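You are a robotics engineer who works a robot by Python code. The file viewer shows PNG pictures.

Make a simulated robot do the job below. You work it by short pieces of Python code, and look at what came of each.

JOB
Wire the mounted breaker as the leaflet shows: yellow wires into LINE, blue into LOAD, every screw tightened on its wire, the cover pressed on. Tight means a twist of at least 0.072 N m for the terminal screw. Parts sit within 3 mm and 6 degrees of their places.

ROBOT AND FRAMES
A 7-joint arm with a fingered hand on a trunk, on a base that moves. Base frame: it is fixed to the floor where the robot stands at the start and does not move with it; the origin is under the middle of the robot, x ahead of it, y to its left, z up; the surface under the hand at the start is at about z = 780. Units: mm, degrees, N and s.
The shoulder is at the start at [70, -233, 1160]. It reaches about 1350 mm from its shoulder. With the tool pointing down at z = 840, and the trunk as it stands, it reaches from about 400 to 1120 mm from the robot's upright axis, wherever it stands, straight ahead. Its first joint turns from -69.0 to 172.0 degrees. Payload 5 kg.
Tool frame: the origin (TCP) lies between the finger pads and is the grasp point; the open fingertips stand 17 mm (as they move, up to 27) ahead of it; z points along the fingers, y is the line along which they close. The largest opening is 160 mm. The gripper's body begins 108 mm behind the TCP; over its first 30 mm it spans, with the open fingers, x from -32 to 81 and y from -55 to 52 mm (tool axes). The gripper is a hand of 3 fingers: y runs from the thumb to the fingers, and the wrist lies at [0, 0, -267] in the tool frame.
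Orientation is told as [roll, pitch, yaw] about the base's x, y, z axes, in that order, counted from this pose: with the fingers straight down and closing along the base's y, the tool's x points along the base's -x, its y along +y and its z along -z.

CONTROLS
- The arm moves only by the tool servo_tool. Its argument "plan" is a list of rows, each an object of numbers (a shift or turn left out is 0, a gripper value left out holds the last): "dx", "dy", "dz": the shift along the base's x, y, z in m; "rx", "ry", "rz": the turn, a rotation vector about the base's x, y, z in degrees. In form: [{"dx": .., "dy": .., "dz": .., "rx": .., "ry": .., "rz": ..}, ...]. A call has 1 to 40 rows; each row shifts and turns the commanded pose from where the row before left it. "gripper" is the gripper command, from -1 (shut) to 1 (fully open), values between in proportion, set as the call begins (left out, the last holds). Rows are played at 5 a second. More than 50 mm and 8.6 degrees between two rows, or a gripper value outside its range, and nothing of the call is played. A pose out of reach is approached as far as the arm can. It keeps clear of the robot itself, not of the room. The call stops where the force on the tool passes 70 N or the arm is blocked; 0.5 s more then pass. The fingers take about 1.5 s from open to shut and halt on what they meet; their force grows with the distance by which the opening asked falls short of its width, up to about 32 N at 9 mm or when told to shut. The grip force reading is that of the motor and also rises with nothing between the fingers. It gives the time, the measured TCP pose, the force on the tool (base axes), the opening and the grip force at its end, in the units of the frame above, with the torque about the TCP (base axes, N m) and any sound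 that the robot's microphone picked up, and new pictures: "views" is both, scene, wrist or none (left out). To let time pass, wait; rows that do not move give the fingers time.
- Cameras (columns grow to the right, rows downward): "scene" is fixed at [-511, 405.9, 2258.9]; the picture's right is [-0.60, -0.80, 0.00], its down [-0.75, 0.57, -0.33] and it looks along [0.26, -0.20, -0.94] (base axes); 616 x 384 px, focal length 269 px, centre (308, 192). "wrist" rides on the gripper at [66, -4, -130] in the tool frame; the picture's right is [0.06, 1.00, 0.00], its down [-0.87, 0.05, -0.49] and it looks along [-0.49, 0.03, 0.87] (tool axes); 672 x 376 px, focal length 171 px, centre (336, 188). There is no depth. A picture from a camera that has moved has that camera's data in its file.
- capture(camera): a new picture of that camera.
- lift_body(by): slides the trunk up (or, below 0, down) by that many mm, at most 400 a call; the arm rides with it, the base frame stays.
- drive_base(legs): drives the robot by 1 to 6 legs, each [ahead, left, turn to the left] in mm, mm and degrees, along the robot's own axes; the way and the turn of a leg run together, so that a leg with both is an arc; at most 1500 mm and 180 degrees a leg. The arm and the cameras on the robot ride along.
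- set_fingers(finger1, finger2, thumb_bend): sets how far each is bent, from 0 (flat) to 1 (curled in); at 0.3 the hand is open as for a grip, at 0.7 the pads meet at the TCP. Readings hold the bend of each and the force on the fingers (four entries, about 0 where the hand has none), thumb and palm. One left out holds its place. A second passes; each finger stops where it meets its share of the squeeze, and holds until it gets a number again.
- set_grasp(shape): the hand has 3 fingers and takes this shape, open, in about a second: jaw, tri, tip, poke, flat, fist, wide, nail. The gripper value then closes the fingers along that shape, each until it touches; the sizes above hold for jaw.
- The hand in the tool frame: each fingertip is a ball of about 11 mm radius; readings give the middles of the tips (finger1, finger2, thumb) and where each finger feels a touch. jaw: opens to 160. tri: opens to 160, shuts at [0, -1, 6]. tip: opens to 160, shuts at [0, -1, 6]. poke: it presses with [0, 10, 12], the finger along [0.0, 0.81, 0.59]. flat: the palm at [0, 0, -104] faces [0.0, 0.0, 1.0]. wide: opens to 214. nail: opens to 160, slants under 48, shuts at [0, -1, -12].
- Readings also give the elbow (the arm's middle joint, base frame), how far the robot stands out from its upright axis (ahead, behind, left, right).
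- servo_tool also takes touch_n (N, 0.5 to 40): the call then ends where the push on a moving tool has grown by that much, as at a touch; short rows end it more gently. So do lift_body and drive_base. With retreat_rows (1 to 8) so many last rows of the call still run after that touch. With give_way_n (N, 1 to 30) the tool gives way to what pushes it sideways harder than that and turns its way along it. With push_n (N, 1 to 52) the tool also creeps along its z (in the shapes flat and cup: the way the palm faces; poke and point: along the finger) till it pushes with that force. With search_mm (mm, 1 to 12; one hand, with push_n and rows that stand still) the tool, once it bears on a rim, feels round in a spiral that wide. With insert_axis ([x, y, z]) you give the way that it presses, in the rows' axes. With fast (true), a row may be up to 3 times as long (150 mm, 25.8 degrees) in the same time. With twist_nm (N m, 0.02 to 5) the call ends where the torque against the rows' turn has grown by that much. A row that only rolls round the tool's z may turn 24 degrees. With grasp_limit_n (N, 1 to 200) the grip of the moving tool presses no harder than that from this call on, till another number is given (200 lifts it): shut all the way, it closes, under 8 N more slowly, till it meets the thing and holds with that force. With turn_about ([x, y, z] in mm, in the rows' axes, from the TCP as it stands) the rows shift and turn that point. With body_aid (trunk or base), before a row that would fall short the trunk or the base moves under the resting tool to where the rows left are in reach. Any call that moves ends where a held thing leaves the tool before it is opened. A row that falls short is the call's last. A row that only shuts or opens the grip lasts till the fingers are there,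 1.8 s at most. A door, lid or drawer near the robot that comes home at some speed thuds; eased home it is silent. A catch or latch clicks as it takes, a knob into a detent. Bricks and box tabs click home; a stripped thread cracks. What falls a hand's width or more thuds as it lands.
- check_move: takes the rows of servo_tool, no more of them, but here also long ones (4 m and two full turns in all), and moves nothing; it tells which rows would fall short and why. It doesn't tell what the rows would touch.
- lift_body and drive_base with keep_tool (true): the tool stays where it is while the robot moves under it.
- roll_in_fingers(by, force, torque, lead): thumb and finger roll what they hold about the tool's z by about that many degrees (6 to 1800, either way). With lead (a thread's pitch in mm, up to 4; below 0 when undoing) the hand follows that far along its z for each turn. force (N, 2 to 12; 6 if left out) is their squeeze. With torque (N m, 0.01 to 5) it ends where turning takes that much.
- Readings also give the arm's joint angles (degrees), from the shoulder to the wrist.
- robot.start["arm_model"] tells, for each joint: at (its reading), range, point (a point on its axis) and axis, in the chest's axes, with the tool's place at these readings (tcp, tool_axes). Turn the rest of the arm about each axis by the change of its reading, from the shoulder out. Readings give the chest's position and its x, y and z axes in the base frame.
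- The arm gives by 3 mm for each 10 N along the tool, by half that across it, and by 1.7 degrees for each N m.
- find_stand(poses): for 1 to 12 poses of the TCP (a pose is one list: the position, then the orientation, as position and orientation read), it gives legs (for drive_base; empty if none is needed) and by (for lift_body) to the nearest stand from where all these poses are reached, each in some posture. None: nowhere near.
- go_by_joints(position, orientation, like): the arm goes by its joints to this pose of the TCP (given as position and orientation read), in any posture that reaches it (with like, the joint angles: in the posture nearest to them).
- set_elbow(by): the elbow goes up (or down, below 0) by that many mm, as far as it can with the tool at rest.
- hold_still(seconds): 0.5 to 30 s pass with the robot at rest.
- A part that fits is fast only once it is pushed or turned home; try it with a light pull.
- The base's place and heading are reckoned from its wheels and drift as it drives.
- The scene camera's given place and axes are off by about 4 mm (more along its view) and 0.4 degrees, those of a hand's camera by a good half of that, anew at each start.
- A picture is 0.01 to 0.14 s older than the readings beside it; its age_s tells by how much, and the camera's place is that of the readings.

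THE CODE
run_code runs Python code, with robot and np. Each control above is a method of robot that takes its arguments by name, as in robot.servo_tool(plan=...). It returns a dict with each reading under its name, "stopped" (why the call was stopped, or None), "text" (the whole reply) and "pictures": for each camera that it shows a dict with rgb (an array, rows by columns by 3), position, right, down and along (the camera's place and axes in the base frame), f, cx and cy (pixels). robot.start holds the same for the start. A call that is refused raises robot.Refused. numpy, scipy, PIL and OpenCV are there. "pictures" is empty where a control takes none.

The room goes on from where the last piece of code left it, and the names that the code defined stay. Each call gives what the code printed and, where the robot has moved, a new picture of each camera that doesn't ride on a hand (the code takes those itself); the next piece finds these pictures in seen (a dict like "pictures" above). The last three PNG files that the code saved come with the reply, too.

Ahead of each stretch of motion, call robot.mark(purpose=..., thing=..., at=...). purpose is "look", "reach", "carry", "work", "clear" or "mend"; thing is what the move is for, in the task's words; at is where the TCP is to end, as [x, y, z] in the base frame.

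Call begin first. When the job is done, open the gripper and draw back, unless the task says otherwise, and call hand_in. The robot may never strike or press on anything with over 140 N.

Request:
begin()

```text
The code runs in /workdir/runs/start0.
clock: 0.0
position: [584.6, 374.8, 1055.9]
orientation: [0.0, 0.0, 0.0]
force: [0.5, 0.4, -0.2]
torque: [0.0, 0.01, -0.01]
grip_width: 159.9
gripper_force: 0.1
shape: jaw
bend: [0.3, 0.3, 0.3]
finger forces: [0.1, 0.1, 0.1, 0.0, 0.1, 0.0]
fingertips: [[15.4, 89.6, 6.5], [-14.8, 89.6, 7.1], [0.2, -92.5, 5.0]]
joint angles: [120.3, -14.4, -92.5, 82.2, -83.7, 30.2, 97.7]
elbow: [530.7, -58.1, 1429.4]
trunk travel left (down, up): [-550.0, 390.0]
robot x, y, heading: [1.3, -1.5, -0.0]
stands out: [640.0, 280.0, 477.0, 317.0]
chest position: [4.0, -0.1, 1159.9]
chest axes: [[1.0, 0.0, -0.0042], [0.0, 1.0, -0.0002], [0.0042, 0.0002, 1.0]]
at 0 s; pictures: scene
```

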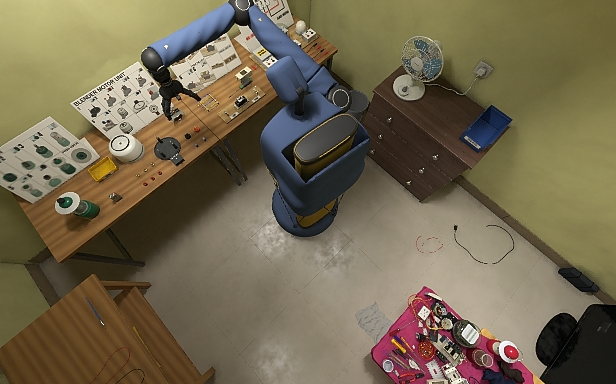

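```python
from PIL import Image
import cv2, json
print({k:v for k,v in robot.start.items() if k not in('pictures',)})
def save(p,name,scale=2,crop=None):
    a=p['rgb']
    if crop: a=a[crop[1]:crop[3],crop[0]:crop[2]]
    Image.fromarray(np.asarray(a).astype('uint8')).resize((int(a.shape[1]*scale),int(a.shape[0]*scale)),Image.BICUBIC).save(name)
s=robot.capture(camera='scene')['pictures']['scene']
w=robot.capture(camera='wrist')['pictures']['wrist']
save(s,'s.png',5,(100,0,380,200))
save(w,'w.png',2.5)
print({k:v for k,v in w.items() if k!='rgb'})
print({k:v for k,v in s.items() if k!='rgb'})
```

```text
{'stopped': None, 'text': 'clock: 0.0\nposition: [584.6, 374.8, 1055.9]\norientation: [0.0, 0.0, 0.0]\nforce: [0.5, 0.4, -0.2]\ntorque: [0.0, 0.01, -0.01]\ngrip_width: 159.9\ngripper_force: 0.1\nshape: jaw\nbend: [0.3, 0.3, 0.3]\nfinger forces: [0.1, 0.1, 0.1, 0.0, 0.1, 0.0]\nfingertips: [[15.4, 89.6, 6.5], [-14.8, 89.6, 7.1], [0.2, -92.5, 5.0]]\njoint angles: [120.3, -14.4, -92.5, 82.2, -83.7, 30.2, 97.7]\nelbow: [530.7, -58.1, 1429.4]\ntrunk travel left (down, up): [-550.0, 390.0]\nrobot x, y, heading: [1.3, -1.5, -0.0]\nstands out: [640.0, 280.0, 477.0, 317.0]\nchest position: [4.0, -0.1, 1159.9]\nchest axes: [[1.0, 0.0, -0.0042], [0.0, 1.0, -0.0002], [0.0042, 0.0002, 1.0]]', 'clock': 0.0, 'position': [584.6, 374.8, 1055.9], 'orientation': [0.0, 0.0, 0.0], 'force': [0.5, 0.4, -0.2], 'torque': [0.0, 0.01, -0.01], 'grip_width': 159.9, 'gripper_force': 0.1, 'shape': 'jaw', 'bend': [0.3, 0.3, 0.3], 'finger forces': [0.1, 0.1, 0.1, 0.0, 0.1, 0.0], 'fingertips': [[15.4, 89.6, 6.5], [-14.8, 89.6, 7.1], [0.2, -92.5, 5.0]], 'joint angles': [120.3, -14.4, -92.5, 82.2, -83.7, 30.2, 97.7], 'elbow': [530.7, -58.1, 1429.4], 'trunk travel left (down, up)': [-550.0, 390.0], 'robot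 x, y, heading': [1.3, -1.5, -0.0], 'stands out': [640.0, 280.0, 477.0, 317.0], 'chest position': [4.0, -0.1, 1159.9], 'chest axes': [[1.0, 0.0, -0.0042], [0.0, 1.0, -0.0002], [0.0042, 0.0002, 1.0]], 'arm_model': {'at': [120.29, -14.43, -92.48, 82.22, -83.7, 30.23, 97.7], 'range': [[-66.0, 170.0], [-23.0, 147.0], [-147.0, 147.0], [2.0, 144.0], [-84.0, 84.0], [-115.0, 115.0], [-172.0, 172.0]], 'point': [[65.1, -145.4, 0.8], [65.1, -233.4, 0.8], [205.6, -191.4, 83.7], [526.3, -57.0, 270.9], [525.5, 368.3, 249.6], [573.1, 374.6, 168.5], [573.5, 374.6, 113.5]], 'axis': [[0.0, -1.0, -0.0002], [0.508, 0.0001, -0.8614], [0.8342, 0.2491, 0.492], [-0.5168, 0.0418, 0.8551], [0.8526, 0.1158, 0.5096], [-0.134, 0.991, -0.0011], [0.0072, -0.0002, -1.0]], 'slides': [False, False, False, False, False, False, False], 'tcp': [575.0, 374.6, -98.2], 'tool_axes': [[-1.0, -0.0001, -0.0072], [-0.0001, 1.0, -0.0002], [0.0072, -0.0002, -1.0]]}}
{'position': array([ 519. ,  369.7, 1186.3]), 'right': array([-6.33e-02,  9.98e-01, -7.00e-04]), 'down': array([0.8693, 0.0554, 0.4912]), 'along': array([ 0.4903,  0.0305, -0.8711]), 'f': 170.7, 'cx': 336.0, 'cy': 188.0, 'age_s': 0.123}
{'position': array([-511. ,  405.9, 2258.9]), 'right': array([-0.6036, -0.7973,  0.    ]), 'down': array([-0.7526,  0.5698, -0.33  ]), 'along': array([ 0.2631, -0.1992, -0.944 ]), 'f': 268.9, 'cx': 308.0, 'cy': 192.0, 'age_s': 0.124}
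at 0 s; pictures: s.png, w.png
```

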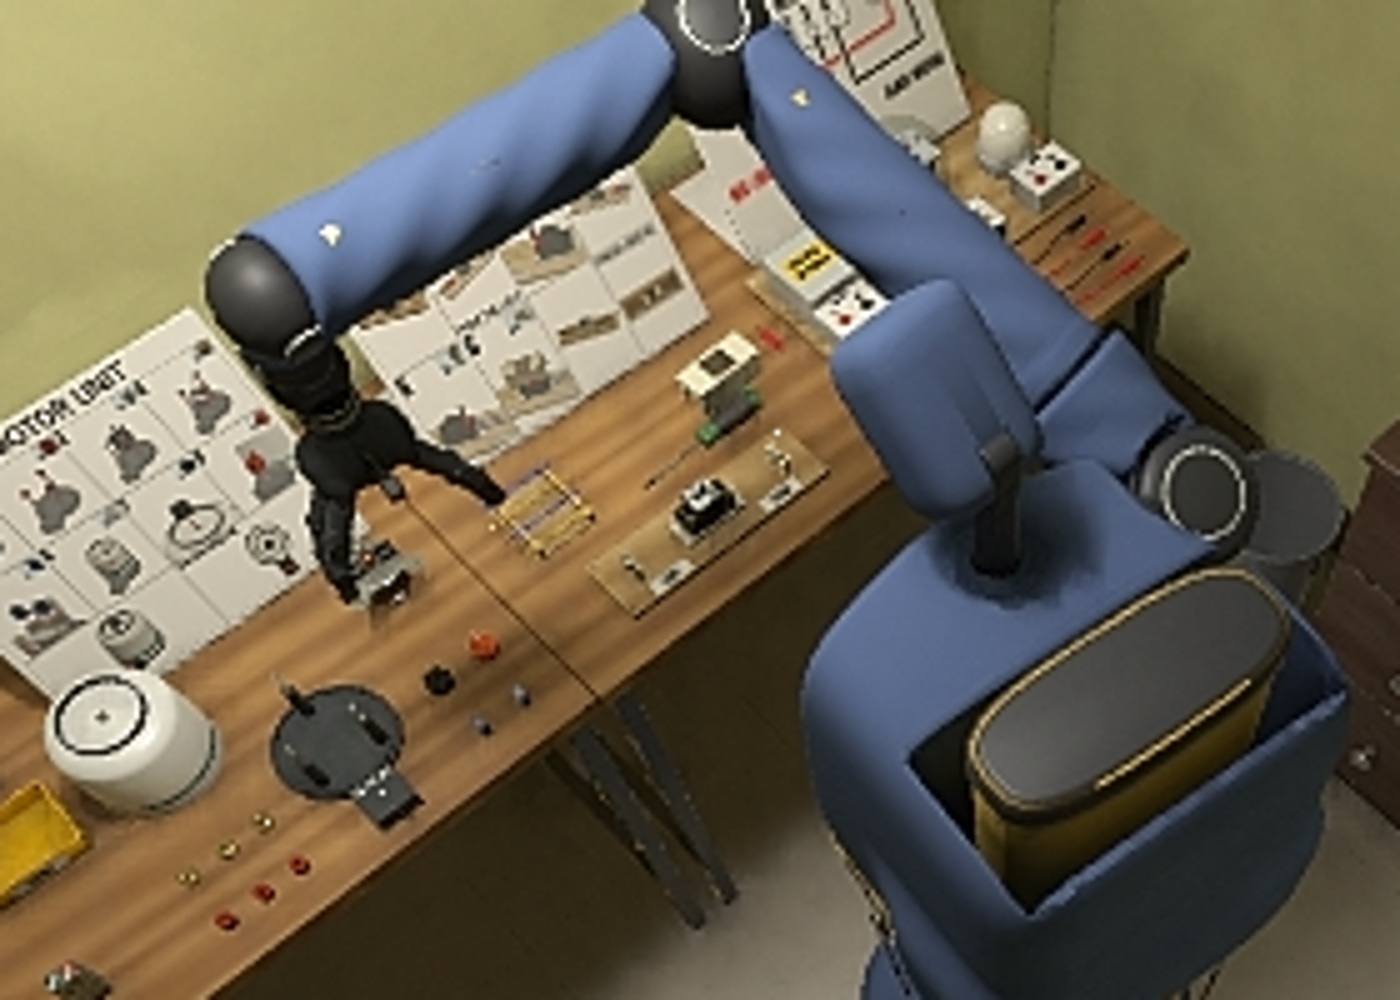

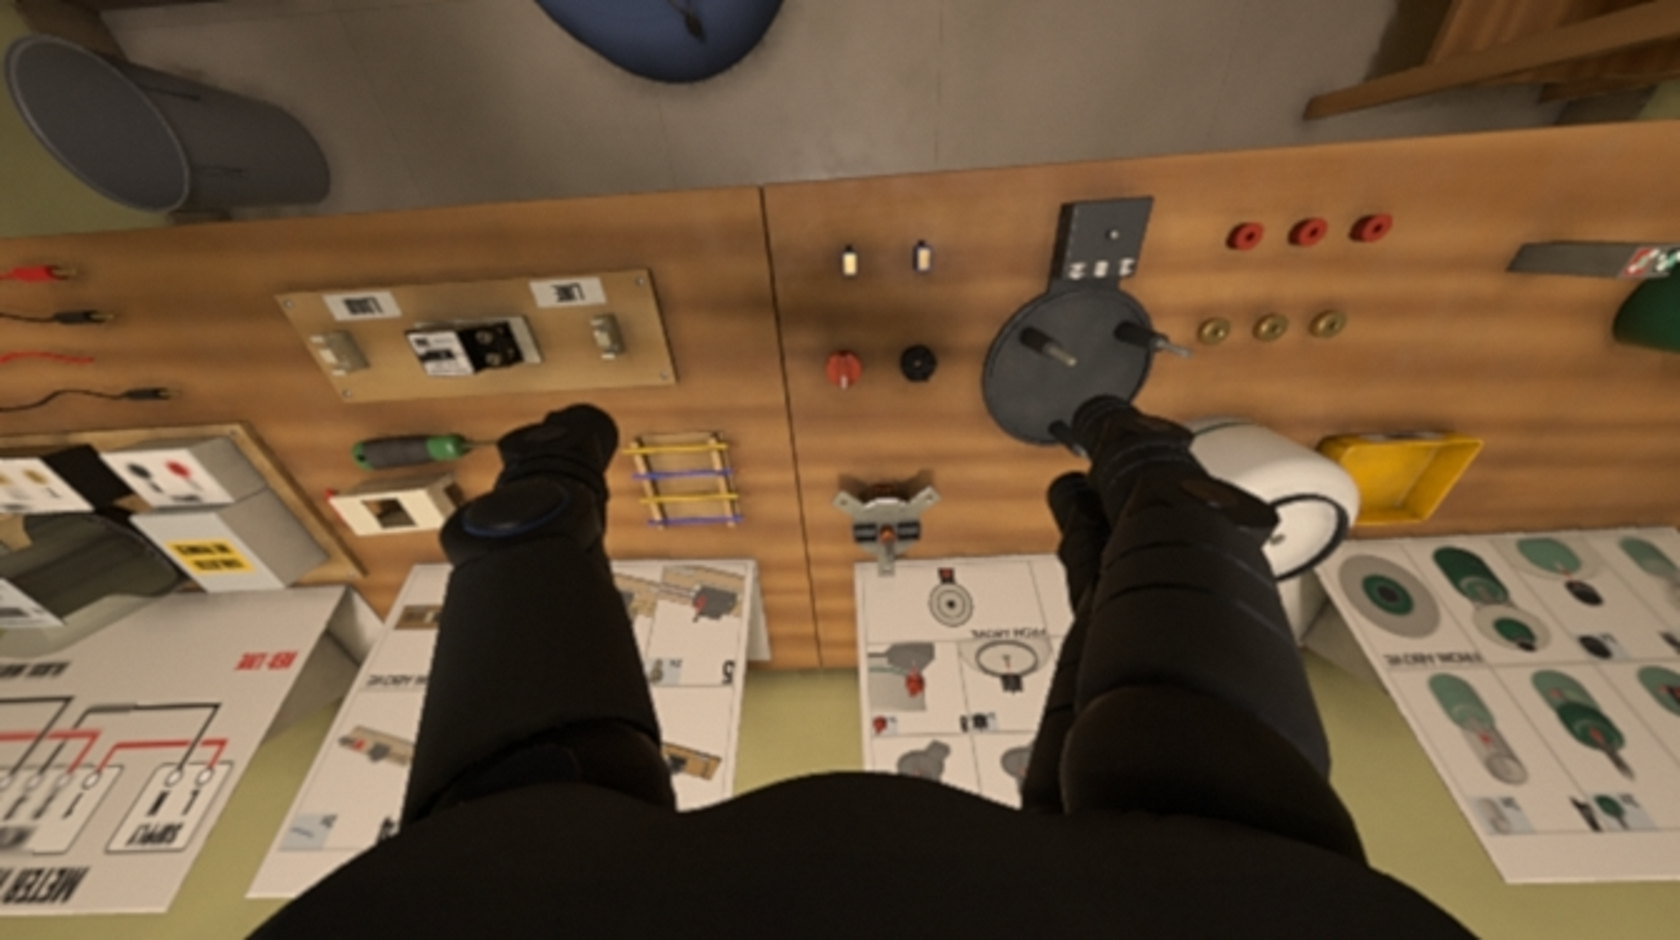

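```python
def ray(p,u,v):
    d=np.array(p['along'])+np.array(p['right'])*(u-p['cx'])/p['f']+np.array(p['down'])*(v-p['cy'])/p['f']
    return np.array(p['position'],float),d/np.linalg.norm(d)
def onz(p,u,v,z):
    o,d=ray(p,u,v); return o+d*(z-o[2])/d[2]
def proj(p,X):
    d=np.array(X,float)-np.array(p['position']); z=d@np.array(p['along'])
    return np.array([p['cx']+p['f']*(d@np.array(p['right']))/z,p['cy']+p['f']*(d@np.array(p['down']))/z])
def tri(obs):
    A=np.zeros((3,3));b=np.zeros(3)
    for p,u,v in obs:
        o,d=ray(p,u,v);M=np.eye(3)-np.outer(d,d);A+=M;b+=M@o
    X=np.linalg.solve(A,b)
    return X,[np.round(proj(p,X)-[u,v],1) for p,u,v in obs]
np.set_printoptions(precision=1,suppress=True)
w0=w;s0=s
for n,(u,v) in dict(b1=(276,294),b2=(648,268),b3=(677,382),b4=(344,402),brk=(475,345),wire1=(680,447),wire4=(690,520),sd=(410,450),cover=(395,505),leafL=(757,561),leafR=(415,565),edge=(762,187)).items():
    print(n,onz(w,u/2.5,v/2.5,780))
for n,(u,v) in dict(b1=(830,470),b2=(637,615),b3=(585,568),b4=(778,428),leafR=(708,320),leafTR=(635,165)).items():
    print(n,onz(s,100+u/5,v/5,780))
save(w,'w.png',6,(100,90,320,240))
```

```text
b1 [ 600.6 -127.   780. ]
b2 [558.5 205.9 780. ]
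b3 [659.1 218.4 780. ]
b4 [ 701.2 -117.9  780. ]
brk [635.1  33.5 780. ]
wire1 [730.5 212.7 780. ]
wire4 [825.9 212.9 780. ]
sd [752.5 -74.9 780. ]
cover [ 826.2 -122.5  780. ]
leafL [883.8 289.2 780. ]
leafR [ 917.7 -138.   780. ]
edge [493.7 305.7 780. ]
b1 [ 623.1 -101.   780. ]
b2 [585.5 222.7 780. ]
b3 [687.1 239.3 780. ]
b4 [722.6 -83.7 780. ]
leafR [ 936.9 -108.2  780. ]
leafTR [1246.5 -178.6  780. ]
at 0 s; pictures: w.png
```

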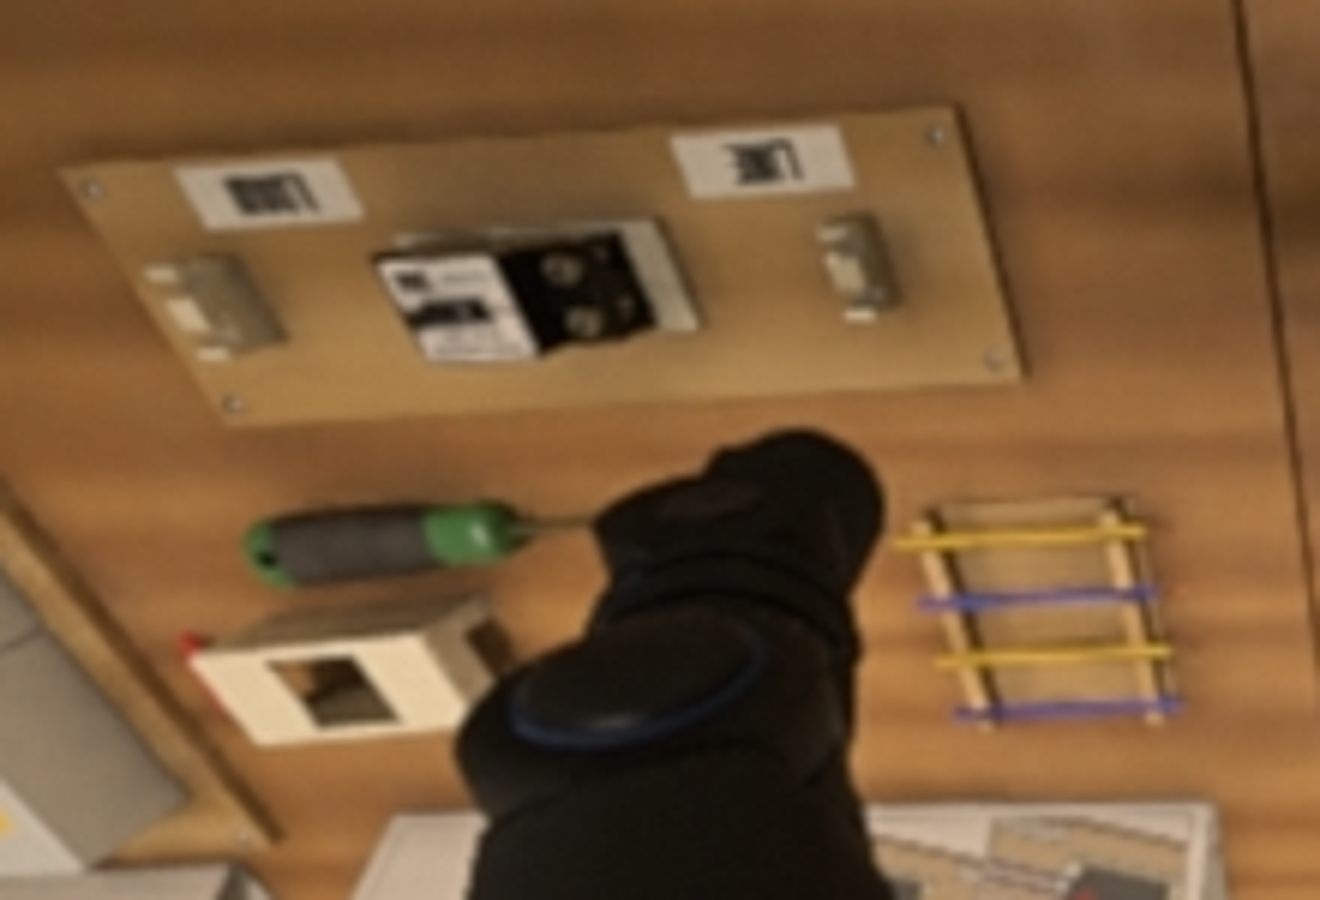

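```python
print(tri([(s,100+635/5,165/5),(w,247/2.5,895/2.5)]))
print(tri([(s,100+708/5,320/5),(w,415/2.5,565/2.5)]))
for (a,b),(c,d) in [((830,470),(276,294)),((637,615),(648,268)),((585,568),(677,382)),((778,428),(344,402))]:
    print(tri([(s,100+a/5,b/5),(w,c/2.5,d/2.5)]))
save(s,'s.png',10,(160,20,290,130))
```

```text
(array([ 963.4,  -62.7, 1048.9]), [array([-4.5, -2.9]), array([ -4.6, -14.9])])
(array([886.6, -92.1, 821.6]), [array([0.6, 1. ]), array([-0.7,  2.5])])
(array([595.3, -88.4, 813.4]), [array([0. , 0.3]), array([-0.7,  0.7])])
(array([553.2, 226.4, 825.5]), [array([ 0.2, -0.3]), array([ 1.1, -0.4])])
(array([635. , 245. , 846.3]), [array([ 0.1, -0.3]), array([ 0.9, -0.5])])
(array([683.9, -68.3, 823.3]), [array([0.1, 0.4]), array([-0.6,  0.8])])
at 0 s; pictures: s.png
```

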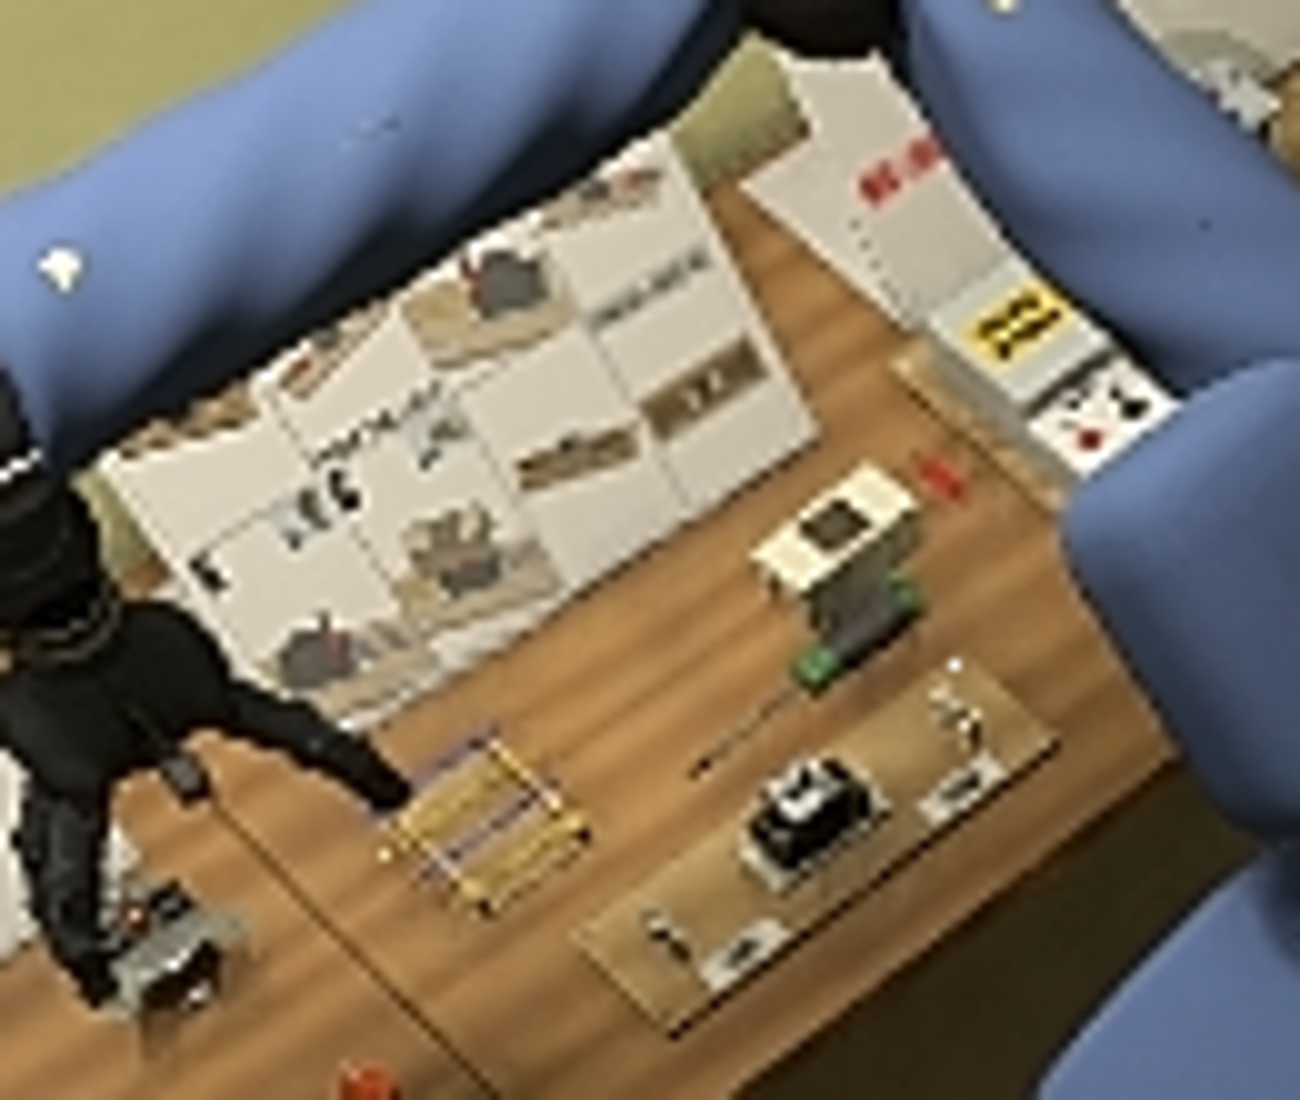

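```python
def ony(p,u,v,y):
    o,d=ray(p,u,v); return o+d*(y-o[1])/d[1]
print(ony(w,247/2.5,895/2.5,-138))
print(ony(w,415/2.5,565/2.5,-138))
from scipy.spatial.transform import Rotation as Rot
R0=np.diag([-1.,1,-1])
def RofO(o): return Rot.from_euler('xyz',o,degrees=True).as_matrix()@R0
def OofR(R): return Rot.from_matrix(R@R0.T).as_euler('xyz',degrees=True)
r=robot.check_move(plan=[dict(dx=0.2,dy=-0.3,dz=-0.03,ry=-35)])
print(r['text'])
import inspect
print([m for m in dir(robot) if not m.startswith('_')])
```

```text
[1082.5 -138.  1037.7]
[ 917.7 -138.   780. ]
every row is in reach
fingertips at the last pose, as now bent (base frame): [[775.0, 165.0, 1013.0], [799.0, 165.0, 1030.0], [786.0, -17.0, 1023.0]]
['Refused', 'start']
at 0 s; pictures: scene
```

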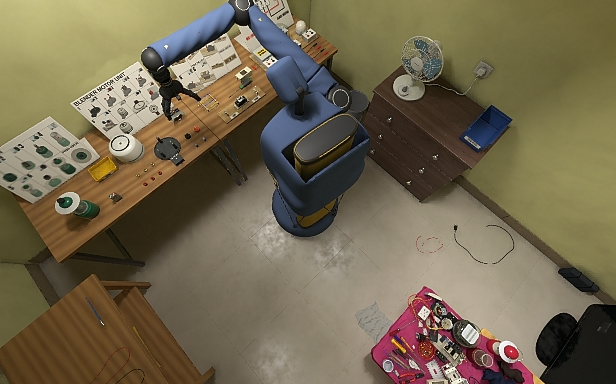

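```python
cur=dict(robot.start)
LOG=[]
def upd(r):
    global cur
    if 'position' in r: cur=r
    return r
def P(): return np.array(cur['position'],float)
def Rm(): return RofO(cur['orientation'])
def mkrows(p0,Ra,p1,Rb,step=40,ang=7.5,n=None):
    d=np.array(p1,float)-p0
    rv=Rot.from_matrix(Rb@Ra.T).as_rotvec(degrees=True)
    if n is None: n=max(1,int(np.ceil(max(np.linalg.norm(d)/step,np.linalg.norm(rv)/ang))))
    return [dict(dx=d[0]/n/1000,dy=d[1]/n/1000,dz=d[2]/n/1000,rx=rv[0]/n,ry=rv[1]/n,rz=rv[2]/n) for i in range(n)]
def brief(r):
    print('t',r.get('clock'),'pos',r.get('position'),'ori',r.get('orientation'),'F',r.get('force'),'T',r.get('torque'),'w',r.get('grip_width'),'gf',r.get('gripper_force'),'stop',r.get('stopped'))
def path(wps,step=40,ang=7.5):
    rows=[];p=P();R=Rm()
    for wp in wps:
        q=np.array(wp[0],float);Rq=R if (len(wp)<2 or wp[1] is None) else (RofO(wp[1]) if np.ndim(wp[1])==1 else wp[1])
        st=wp[2] if len(wp)>2 else step
        rows+=mkrows(p,R,q,Rq,st,ang);p=q;R=Rq
    return [{k:float(v) for k,v in r.items()} for r in rows]
def go(wps,step=40,ang=7.5,quiet=False,**kw):
    rows=path(wps,step,ang)
    r=upd(robot.servo_tool(plan=rows,**kw))
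    if not quiet: brief(r)
    return r
PIC={}
def cap(name,camera='wrist'):
    r=robot.capture(camera=camera);p=r['pictures'][camera];PIC[name]=p
    p['tcp']=P();p['R']=Rm()
    return p
def saver(p,name,scale=2,crop=None):
    a=np.asarray(p['rgb']).astype('uint8')
    if crop: a=a[crop[1]:crop[3],crop[0]:crop[2]]
    Image.fromarray(a[::-1,::-1]).resize((int(a.shape[1]*scale),int(a.shape[0]*scale)),Image.LANCZOS).save(name)
PIC['w0']=w0
robot.mark(purpose='look',thing='leaflet',at=[870,170,1020])
go([([870,170,1020],[0,-48,0])])
p=cap('l1');saver(p,'a.png',2.6)
```

```text
t 3.0 pos [869.6, 168.1, 1018.6] ori [-0.1, -47.7, -0.2] F [0.2, -0.3, -0.5] T [0.02, -0.01, -0.02] w 160.0 gf 0.0 stop None
at 3 s; pictures: scene, a.png
```

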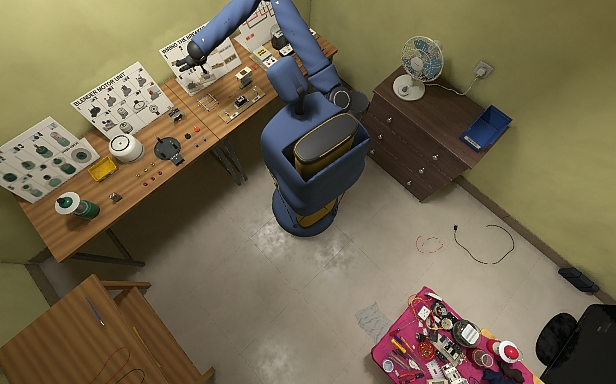

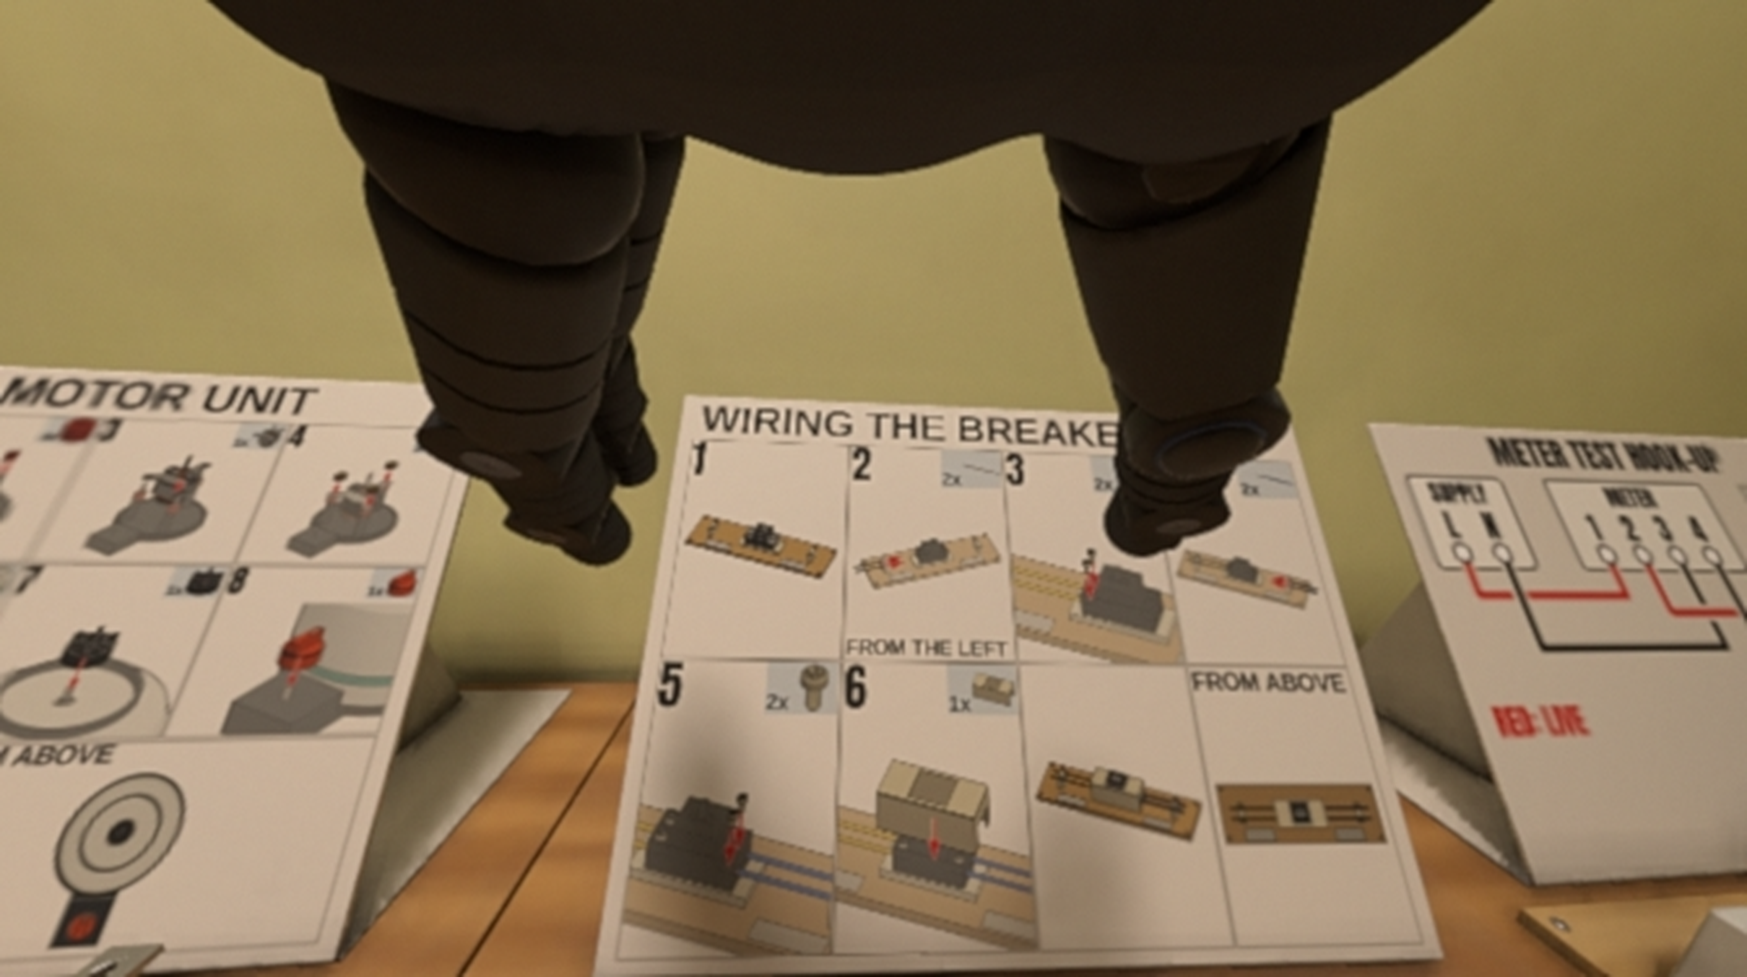

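```python
p=PIC['l1']
saver(p,'a.png',7,(160,110,420,230))
saver(p,'b.png',7,(215,0,450,125))
saver(p,'c.png',8,(110,20,290,125))
```

```text
at 3 s; pictures: a.png, b.png, c.png
```

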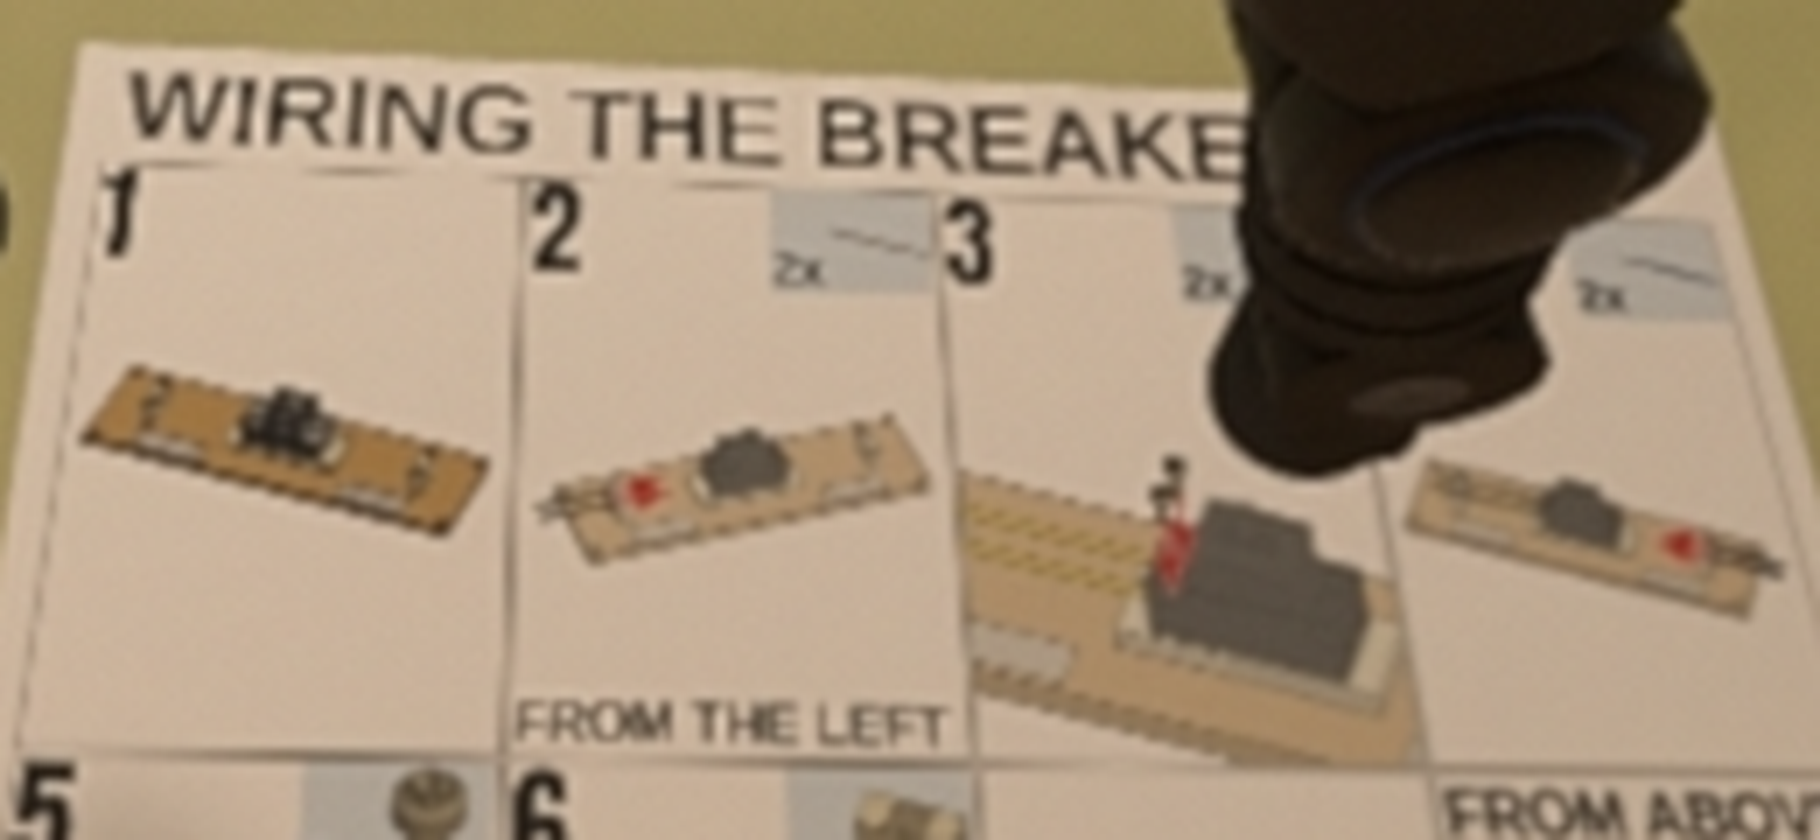

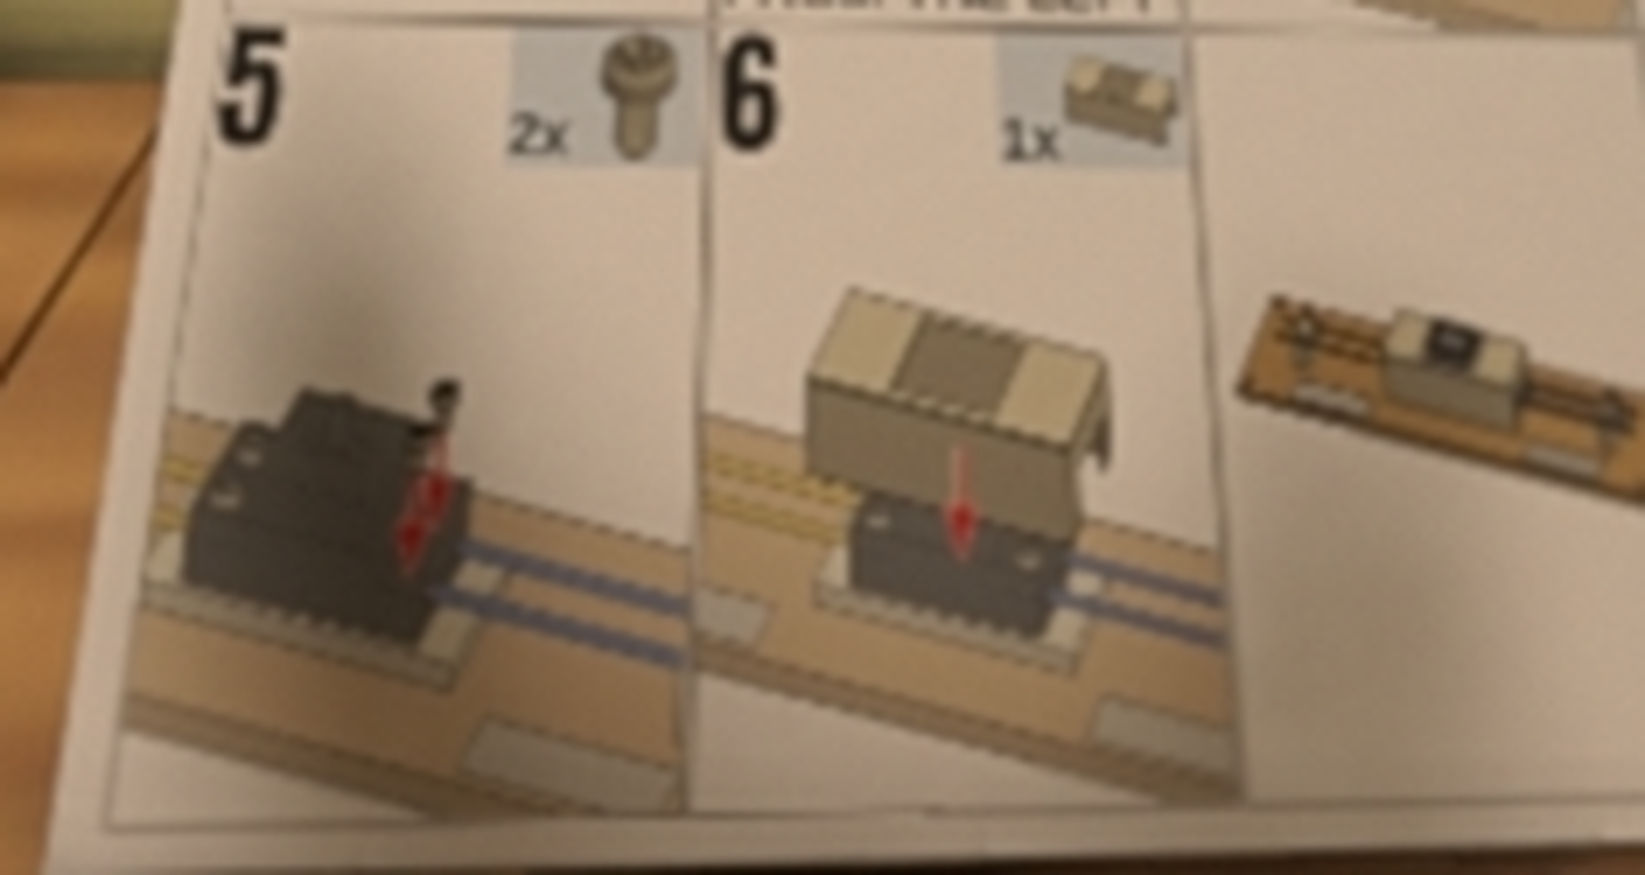

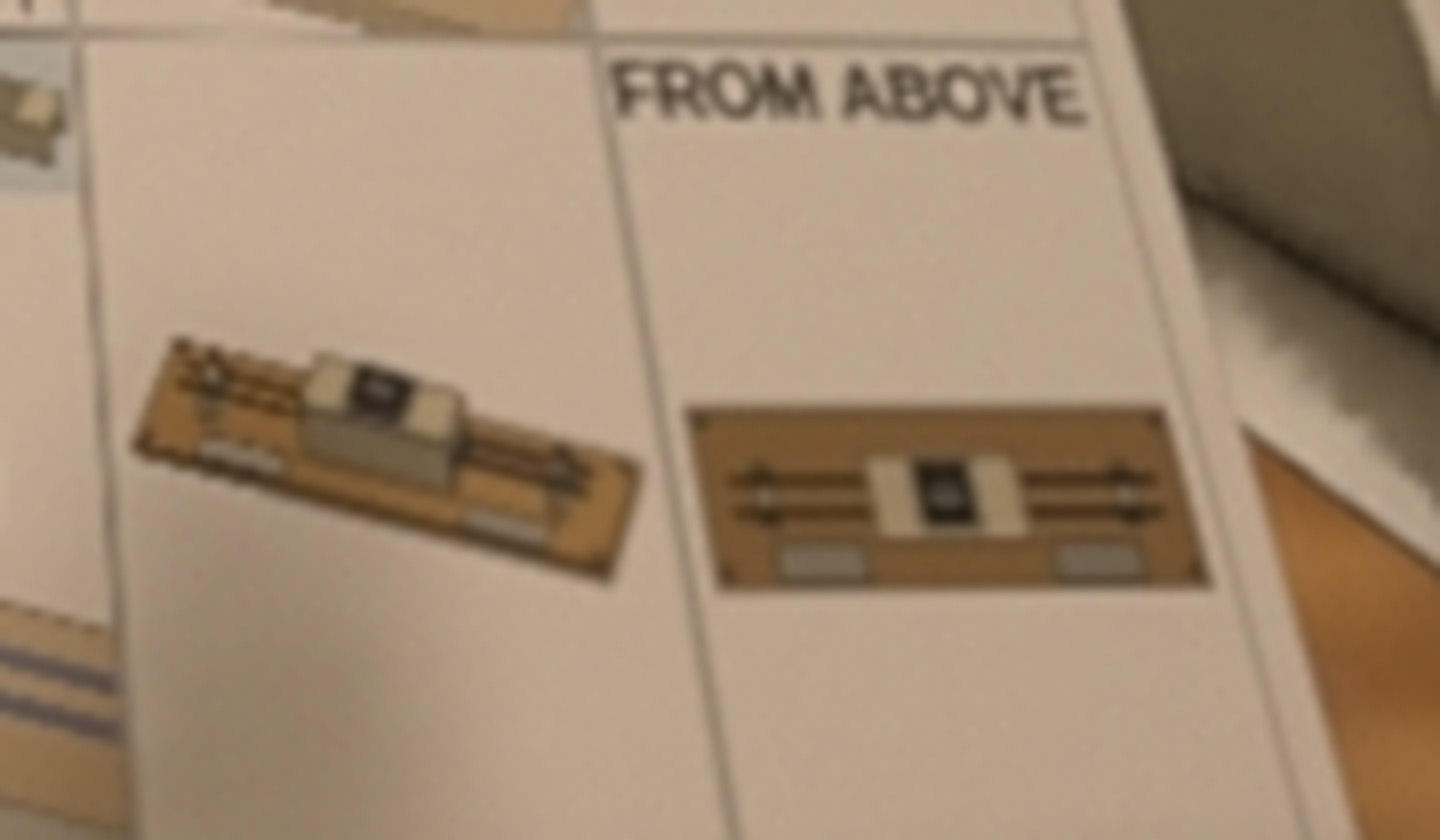

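```python
print(cur['joint angles'],cur['elbow'])
def chk(wps):
    rows=[];p=P();R=Rm()
    for wp in wps:
        q=np.array(wp[0],float);Rq=R if (len(wp)<2 or wp[1] is None) else (RofO(wp[1]) if np.ndim(wp[1])==1 else wp[1])
        rows+=mkrows(p,R,q,Rq,n=1);p=q;R=Rq
    r=robot.check_move(plan=[{k:float(v) for k,v in r.items()} for r in rows]);print(r['text'][:700]);return r
r=chk([([730,200,920],[0,0,-85]),([730,215,810],None),([640,150,820],None)])
print(r.keys())
r=chk([([730,200,920],[0,0,95]),([730,215,810],None),([640,150,820],None),([660,-20,820],None)])
```

```text
[126.9, -1.0, -120.0, 100.8, -62.6, -16.3, 100.8] [533.2, -187.3, 1480.1]
would fall short: row 3 (row 3: joint 5, 7 at its end (1 is at the shoulder); short by 75.0 mm and 0.0 degrees; another posture of the arm reaches the last pose; with body_aid the robot looks for a place from which the rows are in reach)
fingertips at the last pose, as now bent (base frame): [[727.0, 174.0, 817.0], [730.0, 144.0, 817.0], [547.0, 143.0, 817.0]]
dict_keys(['stopped', 'text', 'would fall short', 'fingertips at the last pose, as now bent (base frame)', 'pictures'])
every row is in reach
fingertips at the last pose, as now bent (base frame): [[570.0, -42.0, 817.0], [568.0, -12.0, 817.0], [750.0, -10.0, 817.0]]
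at 3 s; pictures: scene
```

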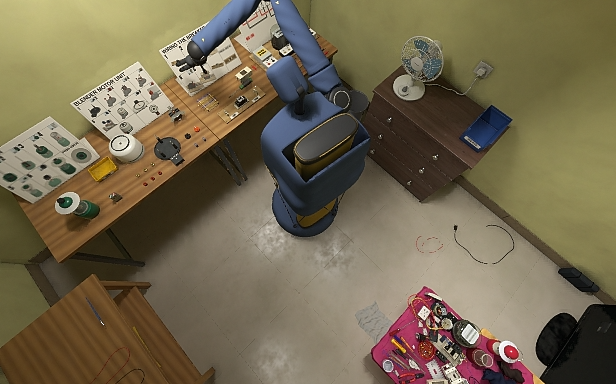

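```python
robot.mark(purpose='reach',thing='yellow wire',at=[716,195,870])
r=upd(robot.set_grasp(shape='nail'));print(r['text'])
r=go([([716,195,870],[0,0,0])],gripper=-0.7)
print(r['text'])
p=cap('r1');saver(p,'a.png',2.6);saver(p,'b.png',6,(150,20,420,190))
```

```text
clock: 3.9
position: [869.7, 168.2, 1018.6]
orientation: [-0.1, -47.7, -0.2]
force: [0.5, -0.3, -0.3]
torque: [-0.01, -0.01, 0.01]
grip_width: 160.0
gripper_force: 0.0
shape: nail
bend: [0.3, 0.3, 0.3]
finger forces: [0.1, 0.1, 0.0, 0.0, 0.1, 0.0]
fingertips: [[14.7, 90.7, 6.2], [-15.5, 89.5, 6.2], [0.2, -92.5, 5.0]]
joint angles: [126.9, -1.0, -120.0, 100.8, -62.6, -16.3, 100.8]
elbow: [533.2, -187.3, 1480.1]
trunk travel left (down, up): [-550.0, 390.0]
robot x, y, heading: [1.3, -1.5, -0.0]
stands out: [902.0, 280.0, 280.0, 314.0]
chest position: [4.5, -1.4, 1158.8]
chest axes: [[1.0, 0.0, -0.0046], [0.0, 1.0, 0.0011], [0.0046, -0.0011, 1.0]]
t 5.7 pos [714.5, 196.6, 872.8] ori [0.1, -0.3, 0.0] F [0.1, 0.1, 0.5] T [-0.04, -0.02, 0.0] w 54.5 gf 0.0 stop None
clock: 5.7
position: [714.5, 196.6, 872.8]
orientation: [0.1, -0.3, 0.0]
force: [0.1, 0.1, 0.5]
torque: [-0.04, -0.02, 0.0]
grip_width: 54.5
gripper_force: 0.0
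shape: nail
bend: [0.64, 0.64, 0.5]
finger forces: [0.0, 0.0, 0.0, 0.0, 0.0, 0.1]
fingertips: [[15.5, 30.8, -11.4], [-15.6, 31.0, -10.7], [-0.3, -47.8, 2.2]]
joint angles: [114.2, -0.2, -113.2, 92.8, -65.4, 22.5, 93.1]
elbow: [589.6, -195.7, 1378.6]
joints allow a turn about the tool's z of: [80.0, -220.0]
trunk travel left (down, up): [-550.0, 390.0]
robot x, y, heading: [1.3, -1.5, -0.0]
stands out: [765.0, 280.0, 287.0, 313.0]
chest position: [5.6, -1.3, 1160.1]
chest axes: [[1.0, 0.0, -0.0052], [0.0, 1.0, 0.0011], [0.0052, -0.0011, 1.0]]
at 6 s; pictures: scene, a.png, b.png
```

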